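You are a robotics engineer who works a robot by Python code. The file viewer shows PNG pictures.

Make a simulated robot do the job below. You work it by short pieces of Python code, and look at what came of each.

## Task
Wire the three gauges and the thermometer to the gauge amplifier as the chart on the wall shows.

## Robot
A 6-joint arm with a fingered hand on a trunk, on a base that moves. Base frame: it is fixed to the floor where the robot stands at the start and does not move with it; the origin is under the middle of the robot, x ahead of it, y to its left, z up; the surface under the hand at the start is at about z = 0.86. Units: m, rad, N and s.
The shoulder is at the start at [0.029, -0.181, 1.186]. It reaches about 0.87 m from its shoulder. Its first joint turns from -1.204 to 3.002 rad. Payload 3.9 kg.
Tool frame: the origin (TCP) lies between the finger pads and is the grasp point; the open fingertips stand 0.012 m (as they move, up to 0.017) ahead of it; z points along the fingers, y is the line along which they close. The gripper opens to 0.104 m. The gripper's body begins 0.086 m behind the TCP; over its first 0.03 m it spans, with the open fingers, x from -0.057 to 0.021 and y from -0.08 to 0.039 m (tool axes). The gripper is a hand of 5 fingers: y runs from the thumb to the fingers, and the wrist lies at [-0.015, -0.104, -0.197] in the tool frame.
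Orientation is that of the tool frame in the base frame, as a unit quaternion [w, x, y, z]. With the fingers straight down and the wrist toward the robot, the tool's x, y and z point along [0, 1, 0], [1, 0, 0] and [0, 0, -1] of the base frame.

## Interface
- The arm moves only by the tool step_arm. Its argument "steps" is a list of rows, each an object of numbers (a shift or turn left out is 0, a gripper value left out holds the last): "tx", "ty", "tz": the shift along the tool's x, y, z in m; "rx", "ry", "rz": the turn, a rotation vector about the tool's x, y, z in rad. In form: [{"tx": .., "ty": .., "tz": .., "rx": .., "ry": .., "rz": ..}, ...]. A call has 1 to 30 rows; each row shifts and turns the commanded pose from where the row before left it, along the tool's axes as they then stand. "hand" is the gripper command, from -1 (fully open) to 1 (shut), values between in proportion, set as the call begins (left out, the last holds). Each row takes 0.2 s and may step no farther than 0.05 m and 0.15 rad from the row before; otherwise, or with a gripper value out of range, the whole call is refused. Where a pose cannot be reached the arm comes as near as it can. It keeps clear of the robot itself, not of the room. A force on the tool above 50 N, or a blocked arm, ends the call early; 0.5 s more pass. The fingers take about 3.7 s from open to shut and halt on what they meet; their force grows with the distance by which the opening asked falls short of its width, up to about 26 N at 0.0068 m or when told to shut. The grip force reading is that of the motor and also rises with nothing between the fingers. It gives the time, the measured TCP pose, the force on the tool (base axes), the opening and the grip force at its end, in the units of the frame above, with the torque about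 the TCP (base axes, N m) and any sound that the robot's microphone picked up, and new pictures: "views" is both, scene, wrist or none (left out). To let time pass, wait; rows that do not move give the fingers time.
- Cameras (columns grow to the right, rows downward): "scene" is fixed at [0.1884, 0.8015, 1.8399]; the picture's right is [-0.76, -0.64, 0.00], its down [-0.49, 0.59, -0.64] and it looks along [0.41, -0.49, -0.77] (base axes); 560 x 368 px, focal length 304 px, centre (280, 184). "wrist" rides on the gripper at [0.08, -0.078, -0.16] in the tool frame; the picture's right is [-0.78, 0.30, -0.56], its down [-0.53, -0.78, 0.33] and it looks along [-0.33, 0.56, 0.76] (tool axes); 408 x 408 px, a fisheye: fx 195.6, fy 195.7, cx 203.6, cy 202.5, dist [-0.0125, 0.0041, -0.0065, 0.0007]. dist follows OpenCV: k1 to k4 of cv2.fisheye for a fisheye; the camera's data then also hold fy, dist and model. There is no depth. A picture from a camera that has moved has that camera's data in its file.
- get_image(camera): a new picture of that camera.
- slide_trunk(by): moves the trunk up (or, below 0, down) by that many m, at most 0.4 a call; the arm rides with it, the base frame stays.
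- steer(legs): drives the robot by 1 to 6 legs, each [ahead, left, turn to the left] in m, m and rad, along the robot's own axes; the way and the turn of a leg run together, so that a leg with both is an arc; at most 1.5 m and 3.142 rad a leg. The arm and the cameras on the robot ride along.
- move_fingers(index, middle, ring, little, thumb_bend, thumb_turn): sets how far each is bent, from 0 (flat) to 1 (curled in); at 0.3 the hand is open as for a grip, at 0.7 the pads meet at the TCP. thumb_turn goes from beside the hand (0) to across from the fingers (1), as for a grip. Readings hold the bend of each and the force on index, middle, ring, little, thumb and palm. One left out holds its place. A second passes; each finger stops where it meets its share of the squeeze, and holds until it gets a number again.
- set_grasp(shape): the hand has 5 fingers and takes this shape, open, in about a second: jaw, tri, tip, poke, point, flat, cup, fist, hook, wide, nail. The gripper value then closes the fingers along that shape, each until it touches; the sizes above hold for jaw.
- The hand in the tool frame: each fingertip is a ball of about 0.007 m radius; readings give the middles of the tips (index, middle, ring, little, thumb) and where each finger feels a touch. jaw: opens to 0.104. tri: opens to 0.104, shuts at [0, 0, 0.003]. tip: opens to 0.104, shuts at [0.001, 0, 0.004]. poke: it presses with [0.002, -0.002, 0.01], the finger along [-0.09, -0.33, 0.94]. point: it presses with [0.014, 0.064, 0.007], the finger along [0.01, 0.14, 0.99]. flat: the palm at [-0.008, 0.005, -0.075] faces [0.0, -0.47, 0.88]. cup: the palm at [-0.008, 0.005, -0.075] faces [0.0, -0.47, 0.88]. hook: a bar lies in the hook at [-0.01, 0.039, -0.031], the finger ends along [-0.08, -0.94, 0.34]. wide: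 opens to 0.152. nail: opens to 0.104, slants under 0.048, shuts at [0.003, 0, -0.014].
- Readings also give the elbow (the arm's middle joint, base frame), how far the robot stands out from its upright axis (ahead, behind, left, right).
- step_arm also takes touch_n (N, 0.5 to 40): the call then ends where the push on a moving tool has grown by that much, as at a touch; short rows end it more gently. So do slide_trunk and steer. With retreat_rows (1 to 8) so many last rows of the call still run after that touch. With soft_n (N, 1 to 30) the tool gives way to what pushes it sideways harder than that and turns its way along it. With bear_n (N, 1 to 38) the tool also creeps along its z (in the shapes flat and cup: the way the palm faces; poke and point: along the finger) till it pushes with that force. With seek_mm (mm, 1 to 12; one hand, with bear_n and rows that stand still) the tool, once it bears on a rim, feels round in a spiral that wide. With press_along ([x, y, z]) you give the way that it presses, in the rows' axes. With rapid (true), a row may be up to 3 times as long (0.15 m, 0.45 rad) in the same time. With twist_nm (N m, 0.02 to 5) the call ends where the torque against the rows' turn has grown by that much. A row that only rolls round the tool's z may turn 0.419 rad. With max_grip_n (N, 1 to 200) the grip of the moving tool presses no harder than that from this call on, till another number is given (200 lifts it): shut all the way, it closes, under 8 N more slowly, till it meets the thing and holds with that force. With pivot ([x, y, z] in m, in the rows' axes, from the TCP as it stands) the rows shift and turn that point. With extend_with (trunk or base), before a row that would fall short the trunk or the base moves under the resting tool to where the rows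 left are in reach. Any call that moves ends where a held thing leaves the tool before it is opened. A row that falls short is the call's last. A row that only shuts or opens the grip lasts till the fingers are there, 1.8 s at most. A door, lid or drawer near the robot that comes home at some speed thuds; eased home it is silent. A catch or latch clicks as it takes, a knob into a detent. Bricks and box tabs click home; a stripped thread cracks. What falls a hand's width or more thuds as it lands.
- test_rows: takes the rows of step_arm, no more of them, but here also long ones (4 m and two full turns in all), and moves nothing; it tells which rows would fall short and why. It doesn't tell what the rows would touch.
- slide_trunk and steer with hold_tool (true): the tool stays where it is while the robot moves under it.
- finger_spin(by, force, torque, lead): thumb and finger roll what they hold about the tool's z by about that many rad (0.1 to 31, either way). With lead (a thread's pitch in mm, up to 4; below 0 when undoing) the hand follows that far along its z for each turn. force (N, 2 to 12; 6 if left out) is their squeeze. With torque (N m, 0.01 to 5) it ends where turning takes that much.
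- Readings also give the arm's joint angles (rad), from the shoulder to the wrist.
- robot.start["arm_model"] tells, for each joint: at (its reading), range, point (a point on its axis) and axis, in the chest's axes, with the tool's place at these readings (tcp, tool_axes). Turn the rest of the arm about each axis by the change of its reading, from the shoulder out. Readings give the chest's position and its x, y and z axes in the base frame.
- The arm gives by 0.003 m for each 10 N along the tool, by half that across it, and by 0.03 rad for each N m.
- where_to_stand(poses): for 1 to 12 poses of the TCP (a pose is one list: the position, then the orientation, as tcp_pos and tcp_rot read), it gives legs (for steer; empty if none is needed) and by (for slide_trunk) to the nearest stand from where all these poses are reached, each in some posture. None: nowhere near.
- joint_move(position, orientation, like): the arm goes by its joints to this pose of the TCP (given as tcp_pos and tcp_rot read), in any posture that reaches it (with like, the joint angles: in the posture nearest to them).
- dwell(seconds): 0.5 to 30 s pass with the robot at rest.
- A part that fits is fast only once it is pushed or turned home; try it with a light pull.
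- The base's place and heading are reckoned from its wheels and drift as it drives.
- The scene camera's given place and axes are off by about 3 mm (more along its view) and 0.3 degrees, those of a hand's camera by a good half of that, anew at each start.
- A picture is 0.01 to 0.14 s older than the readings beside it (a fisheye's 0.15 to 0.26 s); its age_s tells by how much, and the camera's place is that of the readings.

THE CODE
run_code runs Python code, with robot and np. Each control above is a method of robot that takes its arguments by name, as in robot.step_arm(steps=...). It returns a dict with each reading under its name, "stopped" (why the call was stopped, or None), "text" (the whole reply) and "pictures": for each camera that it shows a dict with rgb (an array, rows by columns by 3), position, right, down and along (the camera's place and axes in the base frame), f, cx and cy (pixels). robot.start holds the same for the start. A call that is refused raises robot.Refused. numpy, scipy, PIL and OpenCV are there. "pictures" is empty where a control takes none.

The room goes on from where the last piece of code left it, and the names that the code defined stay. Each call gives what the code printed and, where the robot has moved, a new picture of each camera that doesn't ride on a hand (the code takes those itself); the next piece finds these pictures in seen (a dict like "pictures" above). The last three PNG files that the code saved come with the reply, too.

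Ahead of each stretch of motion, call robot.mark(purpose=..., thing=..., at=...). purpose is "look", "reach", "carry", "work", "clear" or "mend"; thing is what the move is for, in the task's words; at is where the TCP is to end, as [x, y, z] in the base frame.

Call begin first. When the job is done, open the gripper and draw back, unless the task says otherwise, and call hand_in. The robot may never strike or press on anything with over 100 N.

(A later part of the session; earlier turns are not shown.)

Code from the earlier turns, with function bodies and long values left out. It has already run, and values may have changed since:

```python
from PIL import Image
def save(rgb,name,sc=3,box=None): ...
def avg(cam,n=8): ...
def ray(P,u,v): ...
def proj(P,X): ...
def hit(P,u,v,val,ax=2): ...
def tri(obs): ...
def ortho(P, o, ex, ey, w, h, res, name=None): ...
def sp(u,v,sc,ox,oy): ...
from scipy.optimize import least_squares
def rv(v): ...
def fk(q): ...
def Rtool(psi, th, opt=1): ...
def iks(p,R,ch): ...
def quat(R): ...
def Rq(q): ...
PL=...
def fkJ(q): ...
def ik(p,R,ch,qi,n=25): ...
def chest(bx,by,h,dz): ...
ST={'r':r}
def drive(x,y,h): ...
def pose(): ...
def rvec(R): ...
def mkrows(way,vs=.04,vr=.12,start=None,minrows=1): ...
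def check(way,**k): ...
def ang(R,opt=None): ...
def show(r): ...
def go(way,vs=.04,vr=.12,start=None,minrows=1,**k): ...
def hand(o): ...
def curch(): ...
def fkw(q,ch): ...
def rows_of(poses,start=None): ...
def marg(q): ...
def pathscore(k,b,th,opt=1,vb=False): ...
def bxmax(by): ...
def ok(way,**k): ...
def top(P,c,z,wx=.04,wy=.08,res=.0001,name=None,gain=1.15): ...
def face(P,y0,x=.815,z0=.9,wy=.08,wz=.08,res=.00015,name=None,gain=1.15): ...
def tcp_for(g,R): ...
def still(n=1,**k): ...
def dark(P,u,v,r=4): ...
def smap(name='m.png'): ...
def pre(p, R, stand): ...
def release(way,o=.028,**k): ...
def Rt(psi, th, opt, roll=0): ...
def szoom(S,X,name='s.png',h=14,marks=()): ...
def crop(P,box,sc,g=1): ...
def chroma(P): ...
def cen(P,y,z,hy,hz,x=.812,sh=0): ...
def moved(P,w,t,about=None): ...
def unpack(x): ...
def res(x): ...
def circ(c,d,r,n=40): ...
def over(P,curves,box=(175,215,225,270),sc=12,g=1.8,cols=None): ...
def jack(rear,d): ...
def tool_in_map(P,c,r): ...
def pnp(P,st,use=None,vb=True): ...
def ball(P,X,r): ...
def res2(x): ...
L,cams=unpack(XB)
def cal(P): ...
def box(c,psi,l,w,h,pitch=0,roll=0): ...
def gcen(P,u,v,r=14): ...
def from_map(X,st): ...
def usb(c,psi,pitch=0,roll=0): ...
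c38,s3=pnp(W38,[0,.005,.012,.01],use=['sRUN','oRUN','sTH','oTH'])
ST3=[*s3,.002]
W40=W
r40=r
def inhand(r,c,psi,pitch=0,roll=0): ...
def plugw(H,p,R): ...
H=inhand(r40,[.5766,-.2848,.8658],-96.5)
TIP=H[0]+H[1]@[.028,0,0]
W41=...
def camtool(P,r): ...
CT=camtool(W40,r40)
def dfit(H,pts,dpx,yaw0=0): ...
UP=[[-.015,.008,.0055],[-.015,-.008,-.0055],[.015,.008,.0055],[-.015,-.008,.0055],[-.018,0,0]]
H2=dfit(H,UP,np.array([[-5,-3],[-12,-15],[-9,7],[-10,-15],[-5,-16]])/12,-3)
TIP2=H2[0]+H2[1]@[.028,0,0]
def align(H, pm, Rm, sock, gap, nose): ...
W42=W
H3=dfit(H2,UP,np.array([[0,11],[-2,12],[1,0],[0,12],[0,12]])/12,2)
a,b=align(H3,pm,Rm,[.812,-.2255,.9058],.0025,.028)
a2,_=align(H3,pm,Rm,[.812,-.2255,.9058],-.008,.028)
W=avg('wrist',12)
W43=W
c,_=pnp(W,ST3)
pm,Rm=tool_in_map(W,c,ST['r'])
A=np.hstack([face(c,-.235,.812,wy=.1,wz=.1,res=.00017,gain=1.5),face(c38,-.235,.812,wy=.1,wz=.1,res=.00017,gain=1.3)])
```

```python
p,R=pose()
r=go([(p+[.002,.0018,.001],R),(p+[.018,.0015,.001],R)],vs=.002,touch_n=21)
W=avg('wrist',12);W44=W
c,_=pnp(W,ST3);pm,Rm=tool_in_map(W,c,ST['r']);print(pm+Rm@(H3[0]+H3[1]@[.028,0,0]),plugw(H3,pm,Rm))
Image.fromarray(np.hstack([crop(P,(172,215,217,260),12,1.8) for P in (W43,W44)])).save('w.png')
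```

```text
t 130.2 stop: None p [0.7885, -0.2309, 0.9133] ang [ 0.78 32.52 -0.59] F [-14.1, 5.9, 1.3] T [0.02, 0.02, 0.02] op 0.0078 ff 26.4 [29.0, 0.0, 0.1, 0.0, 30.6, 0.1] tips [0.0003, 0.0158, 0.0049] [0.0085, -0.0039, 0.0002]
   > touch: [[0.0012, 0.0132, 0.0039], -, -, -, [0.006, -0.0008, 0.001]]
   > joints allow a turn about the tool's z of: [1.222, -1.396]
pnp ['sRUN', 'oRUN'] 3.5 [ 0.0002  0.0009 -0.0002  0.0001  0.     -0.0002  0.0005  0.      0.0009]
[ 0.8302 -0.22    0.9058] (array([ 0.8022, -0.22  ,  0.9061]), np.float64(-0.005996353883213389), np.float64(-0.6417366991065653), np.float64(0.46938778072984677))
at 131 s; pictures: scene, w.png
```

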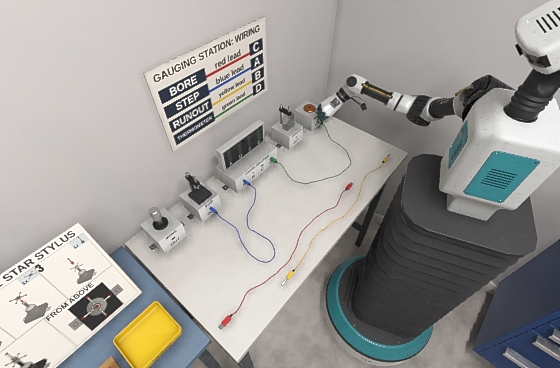

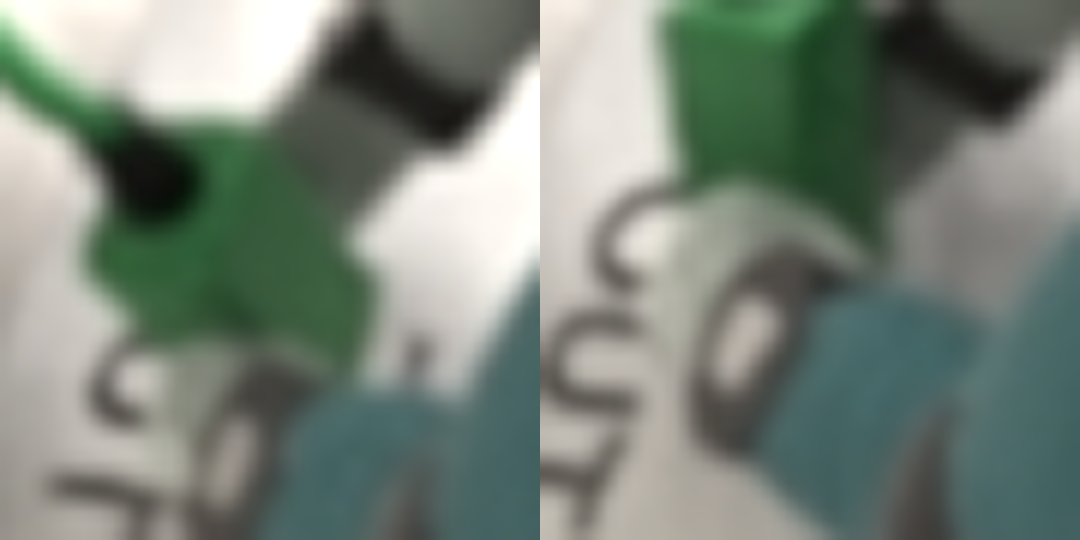

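```python
b=(165,195,225,265)
Image.fromarray(np.hstack([over(c,box(L['sTH'],0,.0001,.0135,.009)+[np.array([L['sTH'],L['sTH']-[.05,0,0]])],box=b,sc=10,g=1.8),crop(W44,b,10,1.8)])).save('w.png')
save(W44['rgb'],'w2.png',2.5)
c43,_=pnp(W43,ST3);c42,_=pnp(W42,ST3)
Image.fromarray(np.hstack([over(c43,box(L['sTH']+[0,.0004,.0015],0,.0001,.0135,.009)+usb(L['sTH']+[-.028+dd,.0004,.0015],0)[:6],box=(172,215,217,260),sc=12,g=1.8) for dd in (0.0,.006)])).save('o.png')
```

```text
pnp ['sRUN', 'oRUN'] 2.3 [-0.0011  0.0016 -0.0007  0.0001 -0.0004 -0.0006  0.0004 -0.0019  0.0006]
pnp ['sRUN', 'oRUN'] 5.5 [ 0.0006  0.0006 -0.0003  0.0002  0.     -0.0001  0.0007  0.0001  0.0011]
at 131 s; pictures: w.png, w2.png, o.png
```

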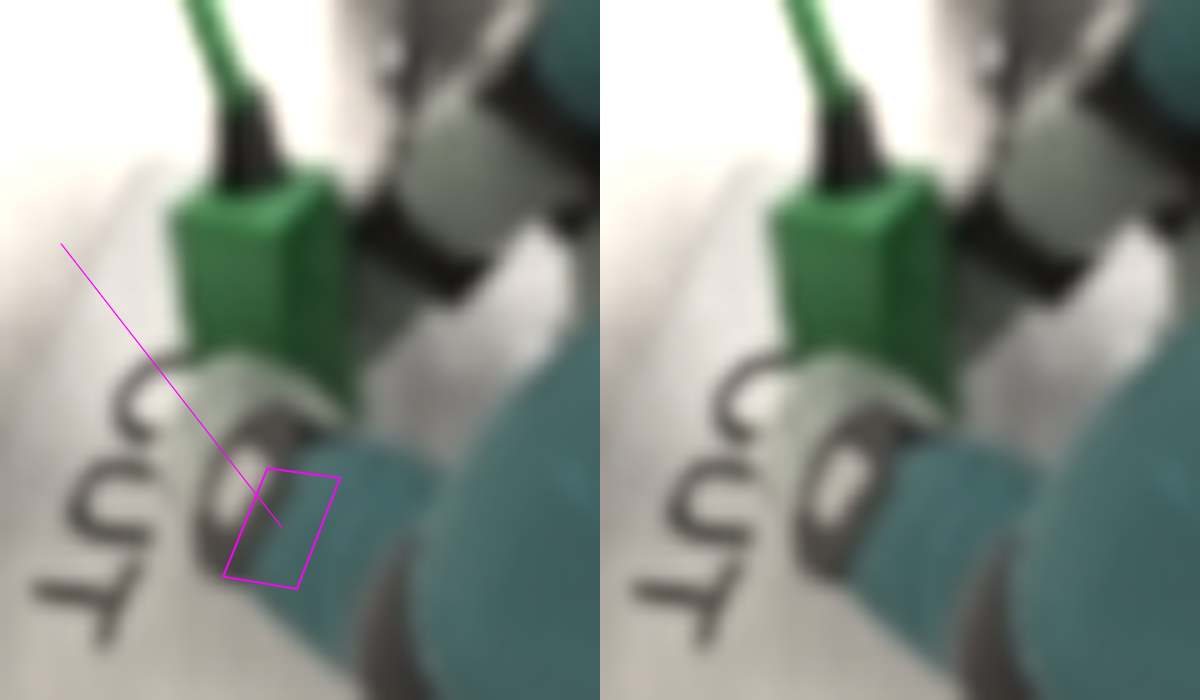

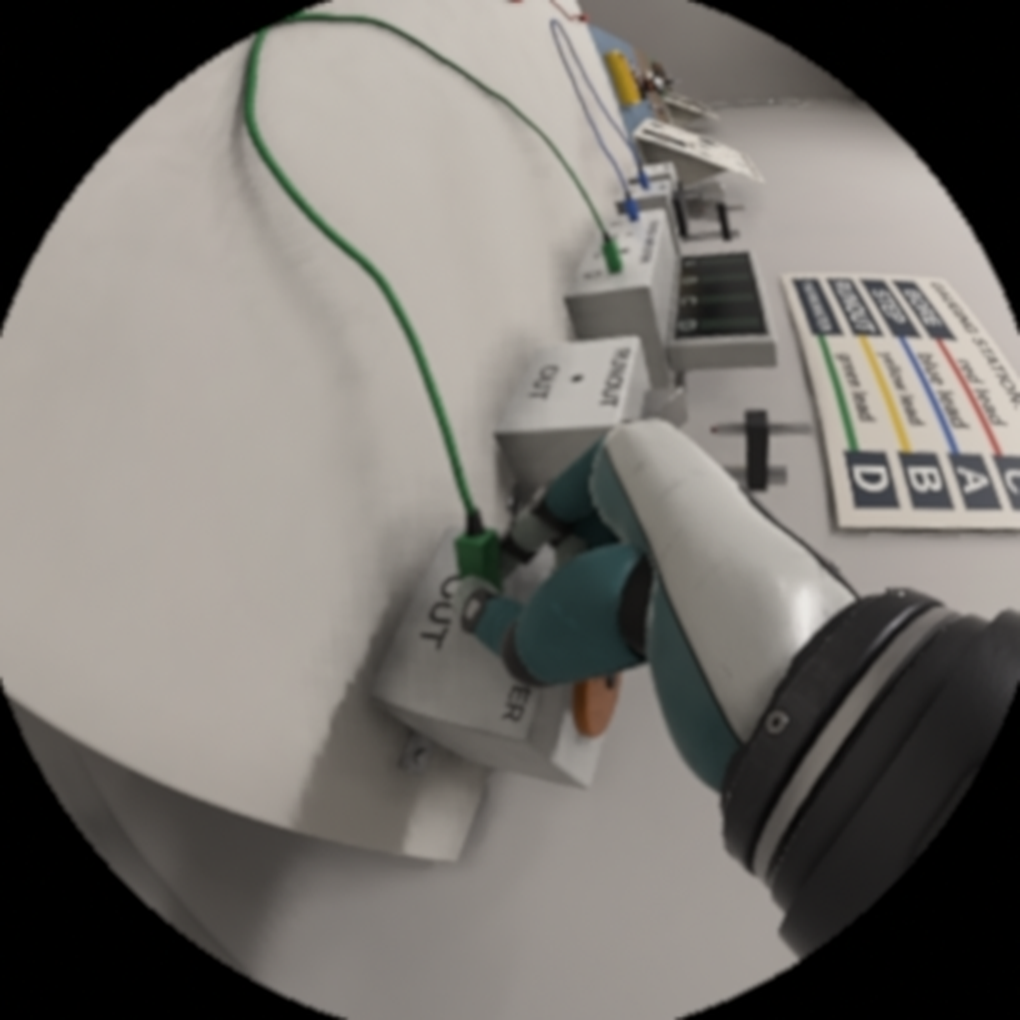

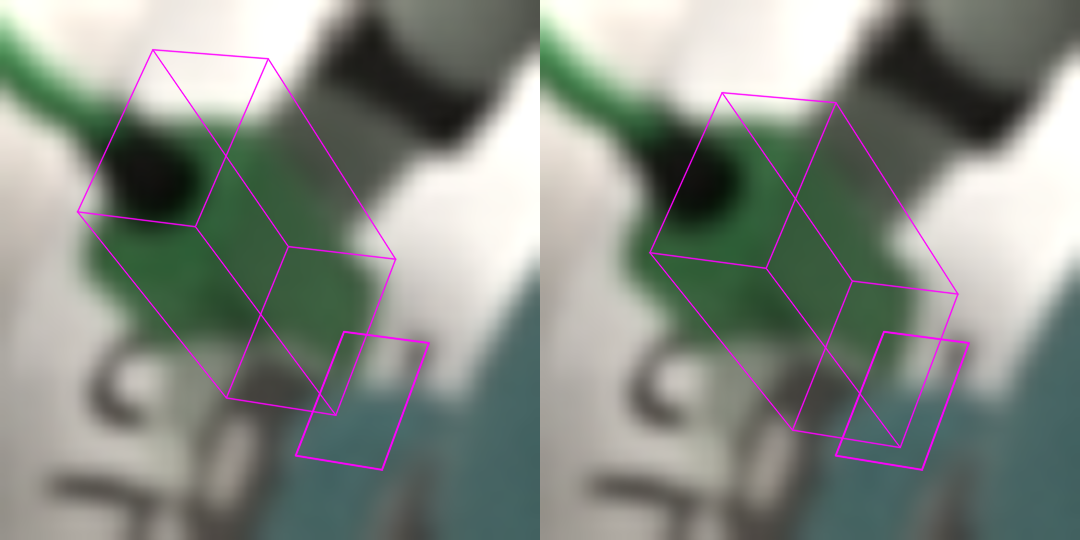

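```python
robot.mark(purpose='mend',thing='green lead plug at the thermometer socket',at=[0.775,-0.237,0.913])
p,R=pose()
r=go([(p+[-.017,-.002,0],R)],vs=.003)
W=avg('wrist',12);W45=W
c,_=pnp(W,ST3);pm,Rm=tool_in_map(W,c,ST['r']);print(pm)
b=(165,200,225,265)
Image.fromarray(np.hstack([over(c,box(L['sTH']+[0,.0004,.0015],0,.0001,.0135,.009)+[np.array([L['sTH'],L['sTH']-[.05,0,0]])+[0,.0004,.0015]],box=b,sc=10,g=1.8),crop(W,b,10,1.8)])).save('w.png')
```

```text
t 132.8 stop: None p [0.7764, -0.2371, 0.9124] ang [ 0.37 32.52 -1.18] F [-2.3, -0.4, -0.4] T [-0.01, -0.02, -0.01] op 0.0037 ff 4.9 [18.1, 0.0, 0.0, 0.0, 17.0, 0.1] tips [0.0028, -0.0014, 0.0006] [-0.0189, -0.0066, -0.0016]
   > touch: [[0.0002, -0.0025, -0.0001], -, -, -, [-0.0141, -0.006, -0.0026]]
   > joints allow a turn about the tool's z of: [1.222, -1.396]
pnp ['sRUN', 'oRUN'] 3.6 [-0.0015  0.002  -0.0009  0.0001 -0.0004 -0.0009  0.0006 -0.0022  0.001 ]
[ 0.7884 -0.2296  0.9111]
at 135 s; pictures: scene, w.png
```

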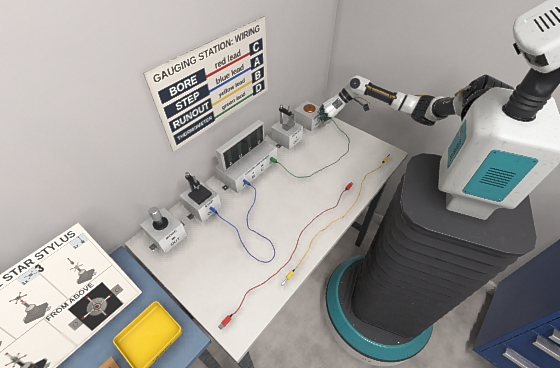

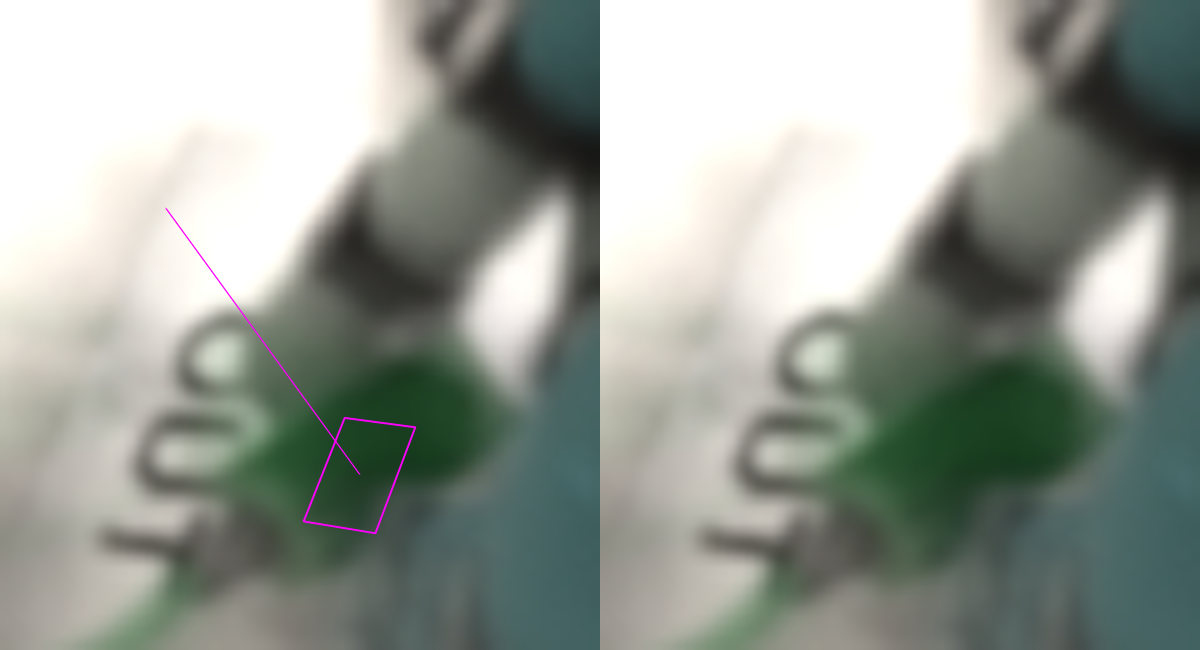

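```python
r=robot.dwell(seconds=.5);ST['r']=r;show(r)
W=avg('wrist',1);W46=W;save(W['rgb'],'w2.png',2.5);Image.fromarray(crop(W,(140,190,240,300),9,1.6)).save('w.png')
S=avg('scene',1);save(S['rgb'],'s.png',10,(280,80,380,170))
```

```text
t 135.2 stop: None p [0.7772, -0.2371, 0.9119] ang [ 0.37 32.52 -1.18] F [0.6, 0.0, -0.4] T [0.03, -0.01, 0.02] op 0.0014 ff 12.0 [18.0, 0.1, 0.0, 0.0, 17.9, 0.0] tips [0.0022, 0.0035, 0.0033] [-0.0158, -0.0117, 0.0018]
   > mean force: [0.13, 0.0, 0.14]
   > touch: [[-0.0011, 0.0019, 0.0022], -, -, -, [-0.0118, -0.0094, 0.0011]]
at 135 s; pictures: scene, w2.png, w.png, s.png
```

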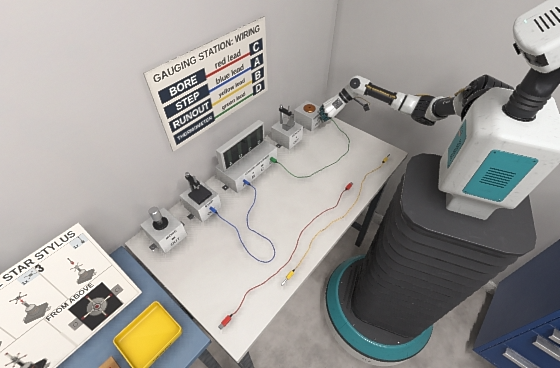

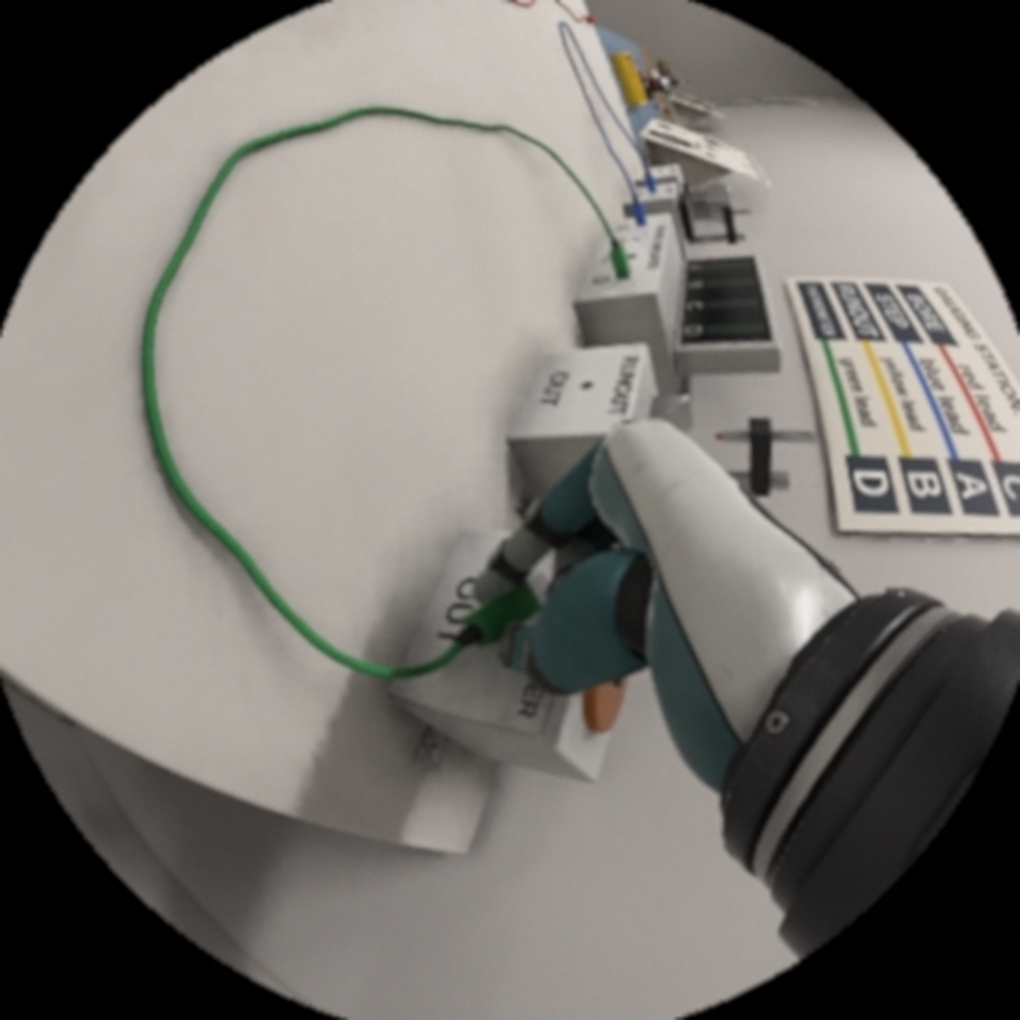

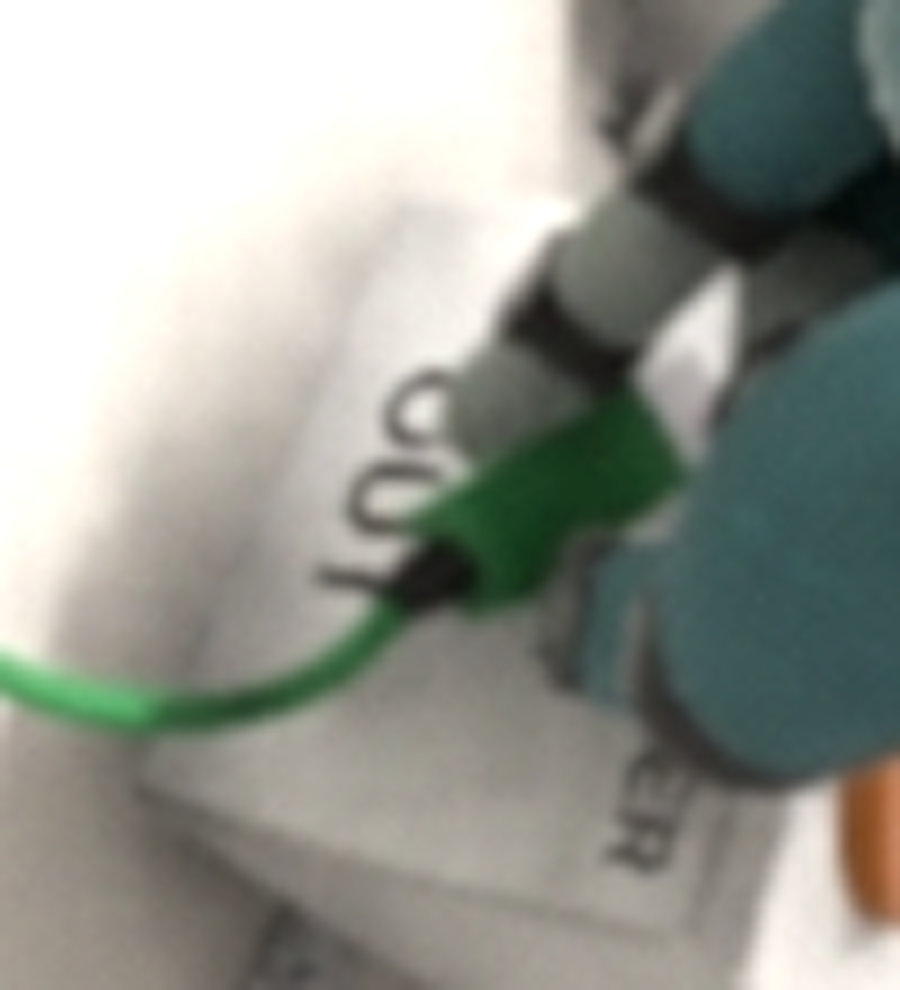

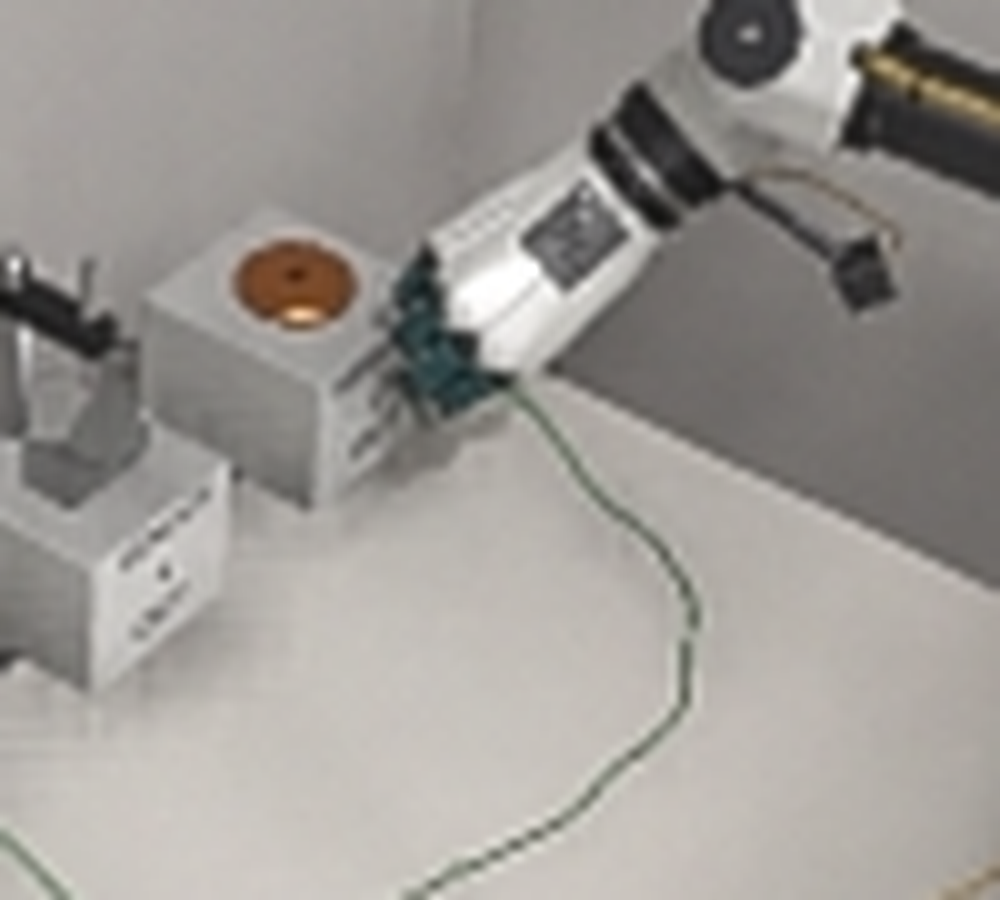

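```python
ft=np.array(r['fingertips']);yy=ft[0]-ft[4];yy/=np.linalg.norm(yy);g=(ft[0]+ft[4])/2
ims=[]
for th in (15,28,40):
    z=np.array([0,0,1.]);z-=yy*(z@yy);z/=np.linalg.norm(z);xx=-np.cross(yy,z);t_=np.radians(th)
    d=np.cos(t_)*xx+np.sin(t_)*z;Q=np.c_[d,yy,np.cross(d,yy)];Hh=(g+Q@[0,0,-.0035],Q)
    p,R=pose();ims.append(over(cal(W46),usb(*plugw(Hh,p,R)),box=(178,220,228,270),sc=8,g=1.8))
Image.fromarray(np.hstack(ims)).save('w.png')
PL['greenR']=([.72,-.22],10,-.237)
print(pathscore('greenR',(*ST['r']['robot x, y, heading'],.15),30,1,True))
```

```text
[ 0.45  0.2   0.    1.1  -0.59 -1.31  2.09] [ 0.39 -0.15  1.06] [ 0.69 -0.13  1.07]
[ 0.21  0.19  0.    1.46 -0.58 -1.43  2.06] [ 0.32 -0.17  1.03] [ 0.62 -0.13  1.07]
[ 0.18  0.19  0.    1.5  -0.57 -1.41  2.02] [ 0.31 -0.18  1.02] [ 0.61 -0.13  1.07]
[ 0.15  0.19  0.    1.54 -0.56 -1.38  1.98] [ 0.3  -0.18  1.02] [ 0.6  -0.13  1.07]
[ 0.12  0.19  0.    1.58 -0.54 -1.35  1.93] [ 0.29 -0.18  1.02] [ 0.59 -0.14  1.07]
[ 0.11  0.18  0.    1.46 -0.57 -1.25  2.  ] [ 0.29 -0.18  1.02] [ 0.59 -0.14  1.03]
0.2550345578910705
at 135 s; pictures: w.png
```

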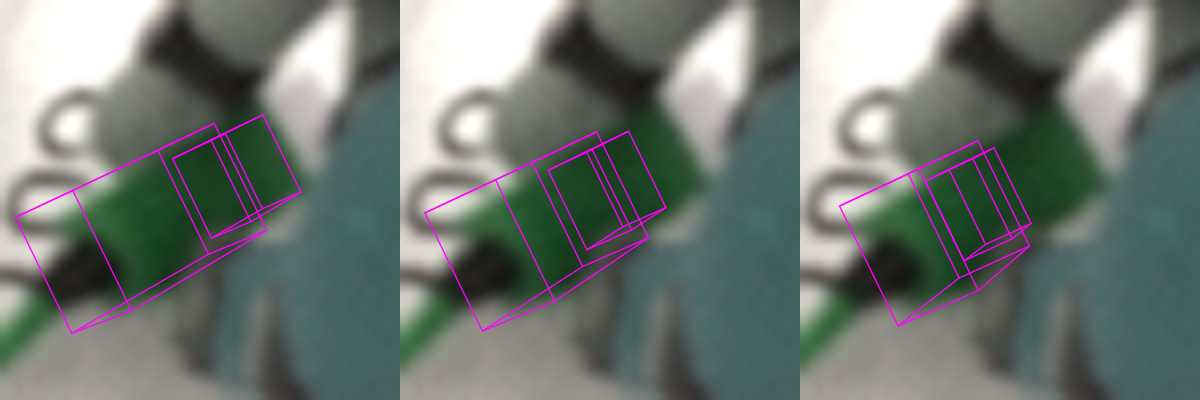

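```python
ims=[];Hs=[]
for th,sh in ((8,.004),(-4,.003),(-16,.002)):
    t_=np.radians(th)
    d=np.cos(t_)*xx+np.sin(t_)*z;Q=np.c_[d,yy,np.cross(d,yy)];Hh=(g+Q@[sh,0,-.002],Q);Hs.append(Hh)
    p,R=pose();ims.append(over(cal(W46),usb(*plugw(Hh,p,R)),box=(178,220,228,270),sc=8,g=1.8));print(plugw(Hh,p,R))
Image.fromarray(np.hstack(ims)).save('w.png')
```

```text
(array([ 0.7878, -0.2384,  0.9126]), np.float64(51.037092891085045), np.float64(12.380646043555409), np.float64(-29.20834068358575))
(array([ 0.7871, -0.2388,  0.9131]), np.float64(57.354175165462124), np.float64(22.76645540142523), np.float64(-31.12528053445333))
(array([ 0.7865, -0.2393,  0.9132]), np.float64(64.70516718907824), np.float64(32.86309327416452), np.float64(-34.572410337138834))
at 135 s; pictures: w.png
```

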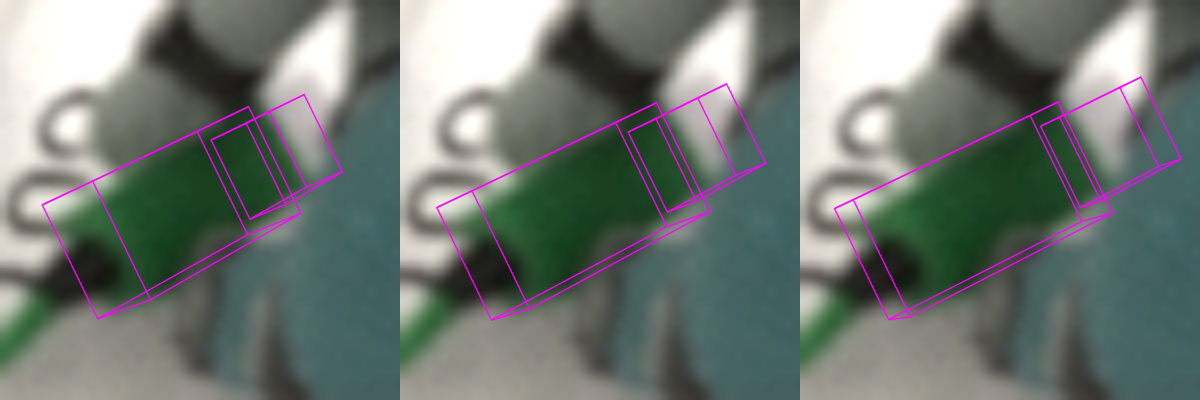

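```python
t_=np.radians(2);d=np.cos(t_)*xx+np.sin(t_)*z;Q=np.c_[d,yy,np.cross(d,yy)]
R=rv([0,0,np.radians(3)])@Q.T;print(R)
p,R0=pose()
way=[(p+[-.025,0,-.002],R0),([.72,-.232,.882],R)]
if ok(way,vs=.02):
    robot.mark(purpose='mend',thing='green lead plug, laid down to grip anew',at=[0.72,-0.232,0.872])
    go(way,vs=.02)
    p,R=pose();go([(p+[0,0,-.014],R)],vs=.003,touch_n=2)
    W=avg('wrist',1);Image.fromarray(crop(W,(140,190,240,300),9,1.6)).save('w.png')
```

```text
[[-0.6855  0.7274  0.0315]
 [ 0.7276  0.6829  0.0653]
 [ 0.026   0.0676 -0.9974]]
every row is in reach
t 137.7 stop: None p [0.7205, -0.2324, 0.883] ang [-46.62  -1.46   4.24] F [-0.8, 0.6, 0.4] T [-0.02, -0.02, 0.03] op 0.0015 ff 11.9 [17.5, 0.1, 0.0, 0.0, 17.5, 0.0] tips [0.0022, 0.0035, 0.0033] [-0.0158, -0.0117, 0.0018]
   > touch: [[-0.0012, 0.0005, 0.0028], -, -, -, [-0.0125, -0.0088, 0.0011]]
   > joints allow a turn about the tool's z of: [3.316, -1.047]
t 139.4 stop: stopped in row 6: the force on the tool changed by as much as was asked; the commanded pose now lies on the row's line, as far along as the tool got p [0.7215, -0.2316, 0.8717] ang [-46.62  -1.46   4.24] F [-0.9, -0.3, 0.3] T [-0.04, 0.0, 0.02] op 0.0009 ff 15.3 [20.0, 0.0, 0.0, 0.0, 20.0, 0.1] tips [0.0022, 0.0024, 0.0035] [-0.018, -0.0085, -0.0003]
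   > touch: [[-0.001, 0.0, 0.0011], -, -, -, [-0.013, -0.0074, -0.0006]]
   > joints allow a turn about the tool's z of: [3.142, -1.047]
   > stopped in row 6: the force on the tool changed by as much as was asked; the commanded pose now lies on the row's line, as far along as the tool got
at 139 s; pictures: scene, w.png
```

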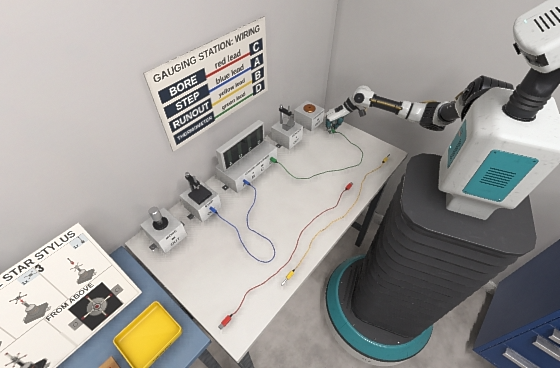

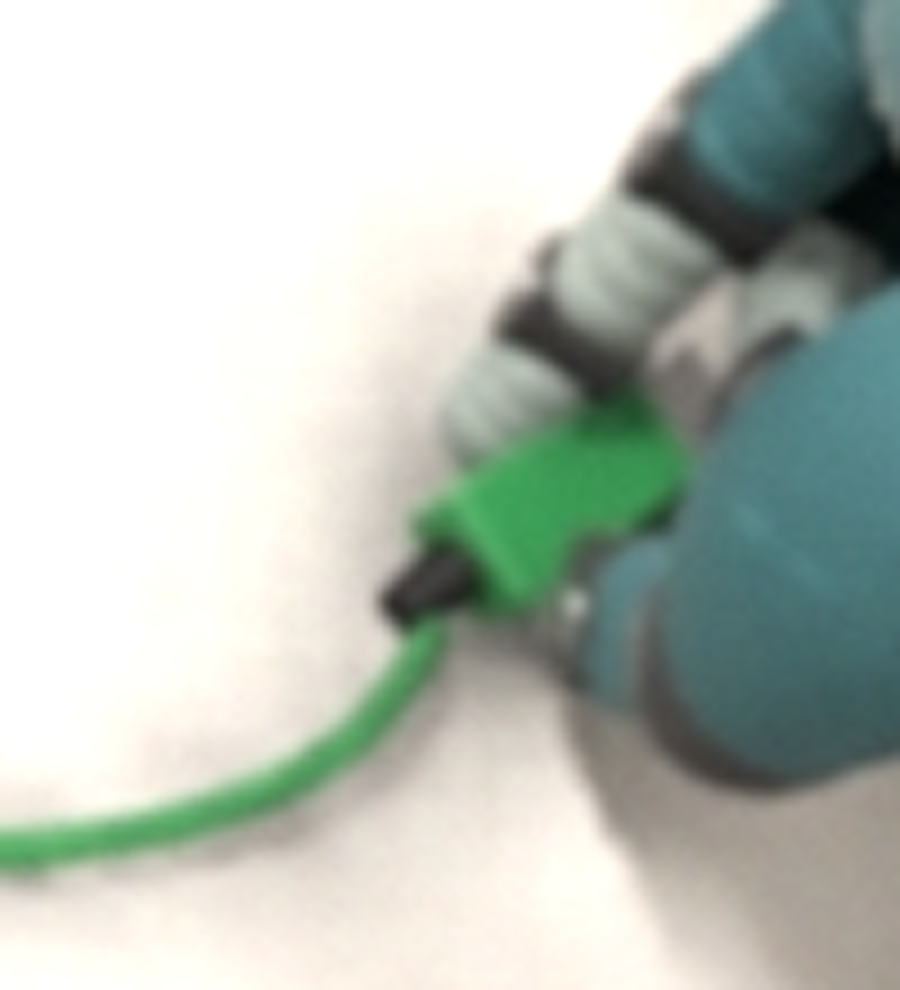

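```python
still(1,hand=hand(.04))
W=avg('wrist',6);top(cal(W),[.72,-.235],.8658,wx=.08,wy=.09,name='o.png',gain=1.2)
```

```text
t 140.7 stop: None p [0.7209, -0.2319, 0.874] ang [-46.5   -1.26   4.08] F [-0.2, 1.5, 4.2] T [-0.06, 0.11, -0.02] op 0.0449 ff 0.0 [0.0, 0.0, 0.1, 0.0, 4.1, 0.1] tips [0.0001, 0.0275, 0.0043] [0.005, -0.0343, 0.0036]
   > mean force: [0.59, 0.07, 1.63]
   > touch: [-, -, -, -, [0.0002, -0.0369, 0.0112]]
   > joints allow a turn about the tool's z of: [3.142, -1.047]
at 141 s; pictures: scene, o.png
```

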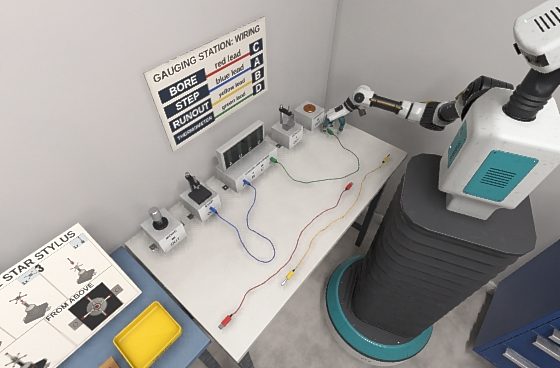

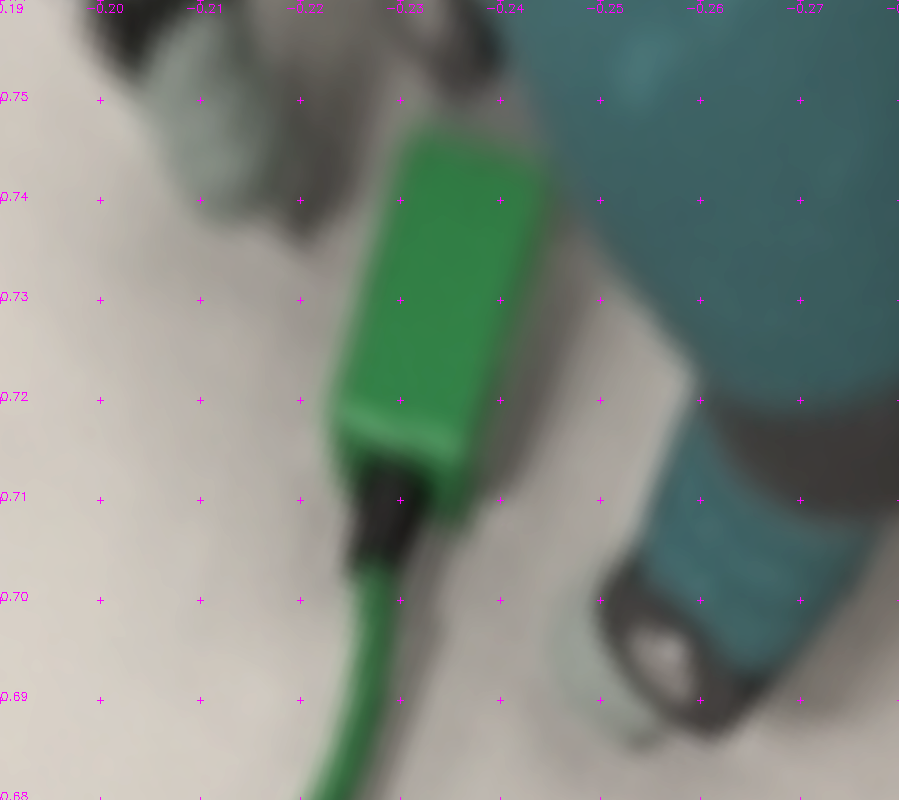

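```python
ST['opt']=1
p,R0=pose();R=Rt(-16,31,1);t=tcp_for([.7275,-.2345,0],R)
mid=lambda s:R0@rv(s*rvec(R0.T@R))
way=[(p+[0,0,.022],mid(.04)),([.72,-.232,.905],mid(.5)),([t[0],t[1],.895],mid(.96)),([t[0],t[1],.881],R)]
if ok(way,vs=.02,vr=.145):
    robot.mark(purpose='mend',thing='green lead plug, gripped anew',at=[float(t[0]),float(t[1]),0.872])
    go(way,vs=.02,vr=.145,hand=hand(.03),start=(p+[0,0,-.002],R0))
    W=avg('wrist',12);top(cal(W),[.73,-.235],.8658,wx=.08,wy=.09,name='o.png',gain=1.3)
    p,R=pose();print([p+R@np.array(ST['r']['fingertips'][i]) for i in (0,4)])
```

```text
every row is in reach
t 145.3 stop: None p [0.7251, -0.2347, 0.8808] ang [-16.27  30.96   0.15] F [0.5, -0.5, -0.7] T [-0.01, -0.01, 0.02] op 0.0301 ff 0.0 [0.0, 0.0, 0.0, 0.0, 0.0, 0.0] tips [-0.0004, 0.0225, 0.004] [-0.0005, -0.0229, 0.0026]
   > joints allow a turn about the tool's z of: [0.873, -5.061]
[array([ 0.7204, -0.2568,  0.8772]), array([ 0.7324, -0.213 ,  0.8783])]
at 145 s; pictures: scene, o.png
```

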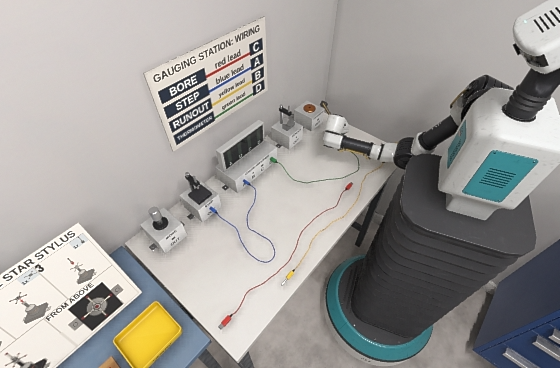

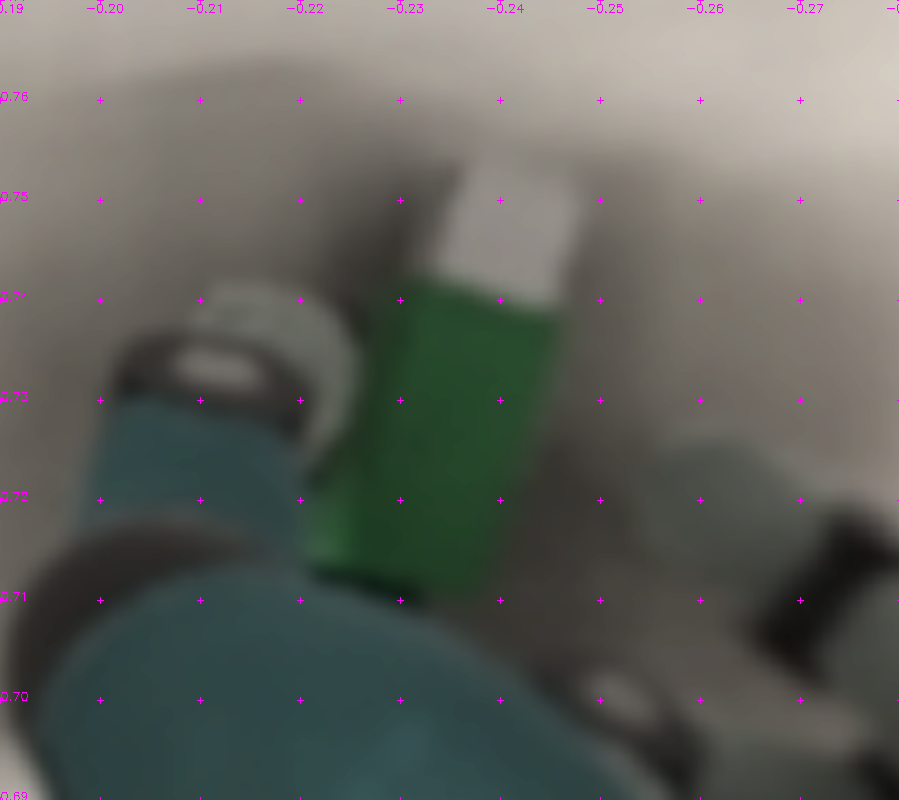

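```python
p,R=pose()
r=go([(p+[.0005,.0015,-.0105],R)],vs=.0028,touch_n=6)
if r['force'][2]<1.5 and not r['stopped']:
    p,R=pose();r=go([(p+[0,0,-.003],R)],vs=.002,touch_n=3)
r=still(1,hand=1)
W=avg('wrist',12);W47=W;r47=r;top(cal(W),[.73,-.235],.8658,wx=.08,wy=.06,name='o.png',gain=1.5)
if r['finger_force']>8 and r['fingertips'][0][1]-r['fingertips'][4][1]>.021:
    p,R0=pose();R=Rt(.5,31,1)
    robot.mark(purpose='carry',thing='green lead plug to the thermometer',at=[0.784,-0.237,0.911])
    go([(p+[.006,0,.022],Rt(-10,31,1)),([.759,-.2372,.9108],R)],vs=.015,start=(p+[0,0,-.002],R0))
    W=avg('wrist',12);W48=W;r48=ST['r'];p,R=pose()
    top(cal(W),[.78,-.235],p[2]-.0063,wx=.08,wy=.06,name='o2.png',gain=1.5)
```

```text
t 146.7 stop: None p [0.725, -0.2324, 0.8716] ang [-16.34  31.16  -0.02] F [-0.2, 0.3, 2.4] T [0.1, -0.04, -0.01] op 0.03 ff 0.0 [0.1, 0.0, 0.0, 0.1, 3.2, 0.1] tips [-0.0004, 0.0225, 0.004] [0.0013, -0.0224, 0.0032]
   > touch: [-, -, -, -, [-0.0042, -0.0237, 0.0116]]
   > joints allow a turn about the tool's z of: [0.873, -2.094]
t 148.5 stop: None p [0.7255, -0.2327, 0.8711] ang [-16.37  31.06   0.1 ] F [-0.6, -0.2, 2.2] T [-0.03, -0.01, 0.03] op 0.0091 ff 25.8 [26.8, 0.1, 0.0, 0.1, 25.8, 0.1] tips [0.0012, 0.0118, 0.0042] [0.002, -0.0115, 0.0034]
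   > mean force: [0.02, 0.38, 3.6]
   > touch: [[0.0005, 0.0088, 0.0042], -, -, -, [0.0009, -0.0067, 0.0031]]
   > joints allow a turn about the tool's z of: [0.873, -2.094]
t 150.1 stop: None p [0.7599, -0.237, 0.9118] ang [ 0.59 30.85 -0.43] F [0.4, 0.4, 0.5] T [0.04, -0.01, 0.03] op 0.0088 ff 11.8 [10.8, 0.0, 0.1, 0.0, 10.8, 0.0] tips [0.0017, 0.0113, 0.0048] [0.001, -0.0119, 0.0031]
   > touch: [[0.002, 0.0067, 0.0052], -, -, -, [0.0022, -0.0071, 0.0029]]
   > joints allow a turn about the tool's z of: [1.222, -4.712]
at 150 s; pictures: scene, o.png, o2.png
```

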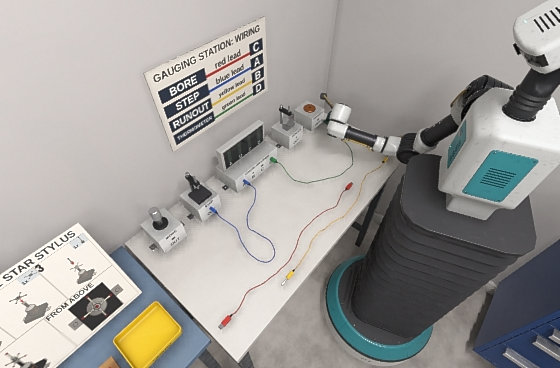

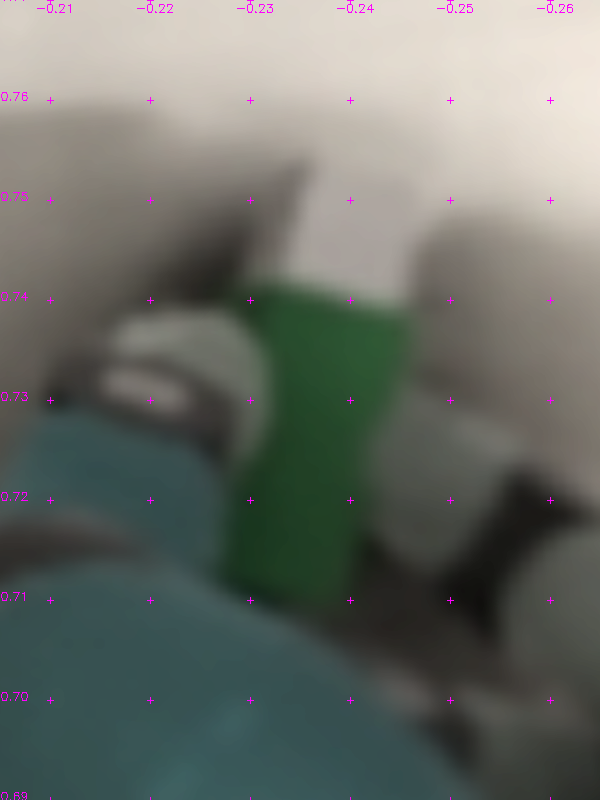

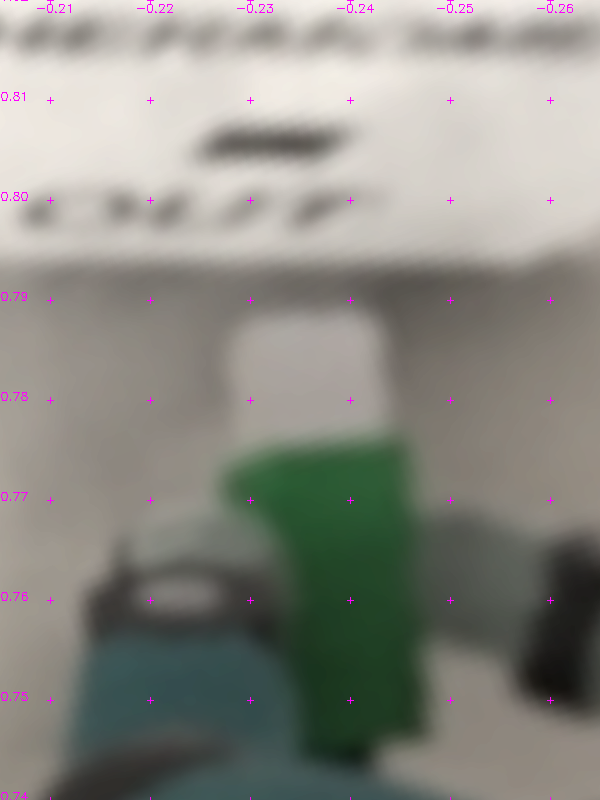

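```python
p,R=pose();TIP=R.T@(np.array([.7885,-.2354,p[2]-.0056])-p)
R=Rt(-3.8,31,1)
go([(np.array([.801,-.2330,.9043])-R@TIP,R)],vs=.007)
W=avg('wrist',12);W49=W;p,R=pose();t=p+R@TIP;print(t)
top(cal(W),[.79,-.235],t[2],wx=.08,wy=.06,name='o.png',gain=1.5)
```

```text
t 151.2 stop: None p [0.7723, -0.232, 0.9099] ang [-3.34 31.1   0.02] F [-0.8, -0.1, -0.5] T [0.01, -0.03, 0.0] op 0.0096 ff 11.3 [11.0, 0.0, 0.0, 0.1, 11.0, 0.1] tips [0.0017, 0.0113, 0.0048] [0.0035, -0.0128, 0.0025]
   > touch: [[0.0022, 0.0084, 0.0041], -, -, -, [0.0033, -0.0071, 0.0032]]
   > joints allow a turn about the tool's z of: [1.047, -4.712]
[ 0.801  -0.2324  0.9044]
at 151 s; pictures: scene, o.png
```

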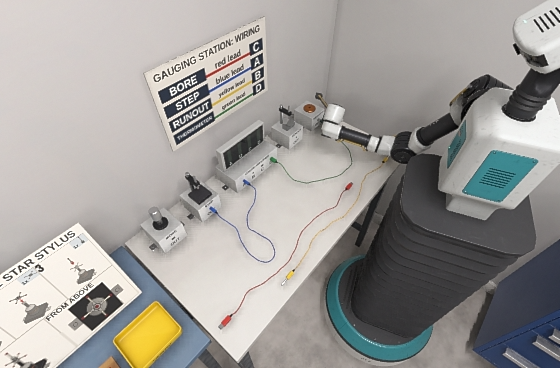

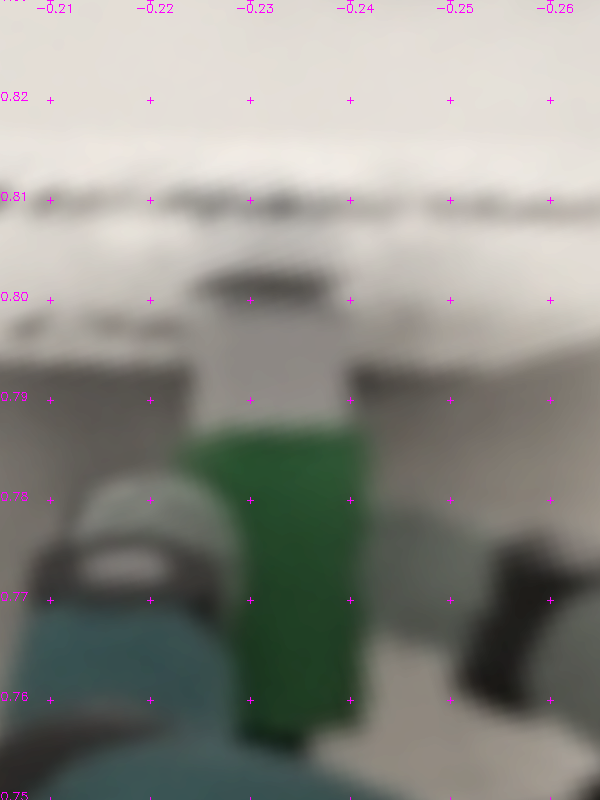

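```python
robot.mark(purpose='work',thing='green lead plug into the thermometer socket',at=[0.788,-0.232,0.91])
p,R=pose()
r=go([(p+[.012,.0003,0],R)],vs=.002,touch_n=6)
W=avg('wrist',12);W50=W;p,R=pose();t=p+R@TIP;print(t)
top(cal(W),[.79,-.235],t[2],wx=.08,wy=.06,name='o.png',gain=1.5)
```

```text
t 153.8 stop: stopped in row 8: the force on the tool changed by as much as was asked; the commanded pose now lies on the row's line, as far along as the tool got p [0.7824, -0.2325, 0.9103] ang [-3.34 31.1   0.02] F [-2.8, 1.2, -0.2] T [-0.06, -0.01, 0.02] op 0.0084 ff 26.0 [23.6, 0.0, 0.0, 0.1, 24.8, 0.0] tips [0.0012, 0.0117, 0.0043] [0.0018, -0.0118, 0.0028]
   > touch: [[0.0009, 0.0081, 0.0048], -, -, -, [0.0025, -0.0072, 0.003]]
   > joints allow a turn about the tool's z of: [1.047, -4.712]
   > stopped in row 8: the force on the tool changed by as much as was asked; the commanded pose now lies on the row's line, as far along as the tool got
[ 0.8111 -0.2329  0.9048]
at 154 s; pictures: scene, o.png
```

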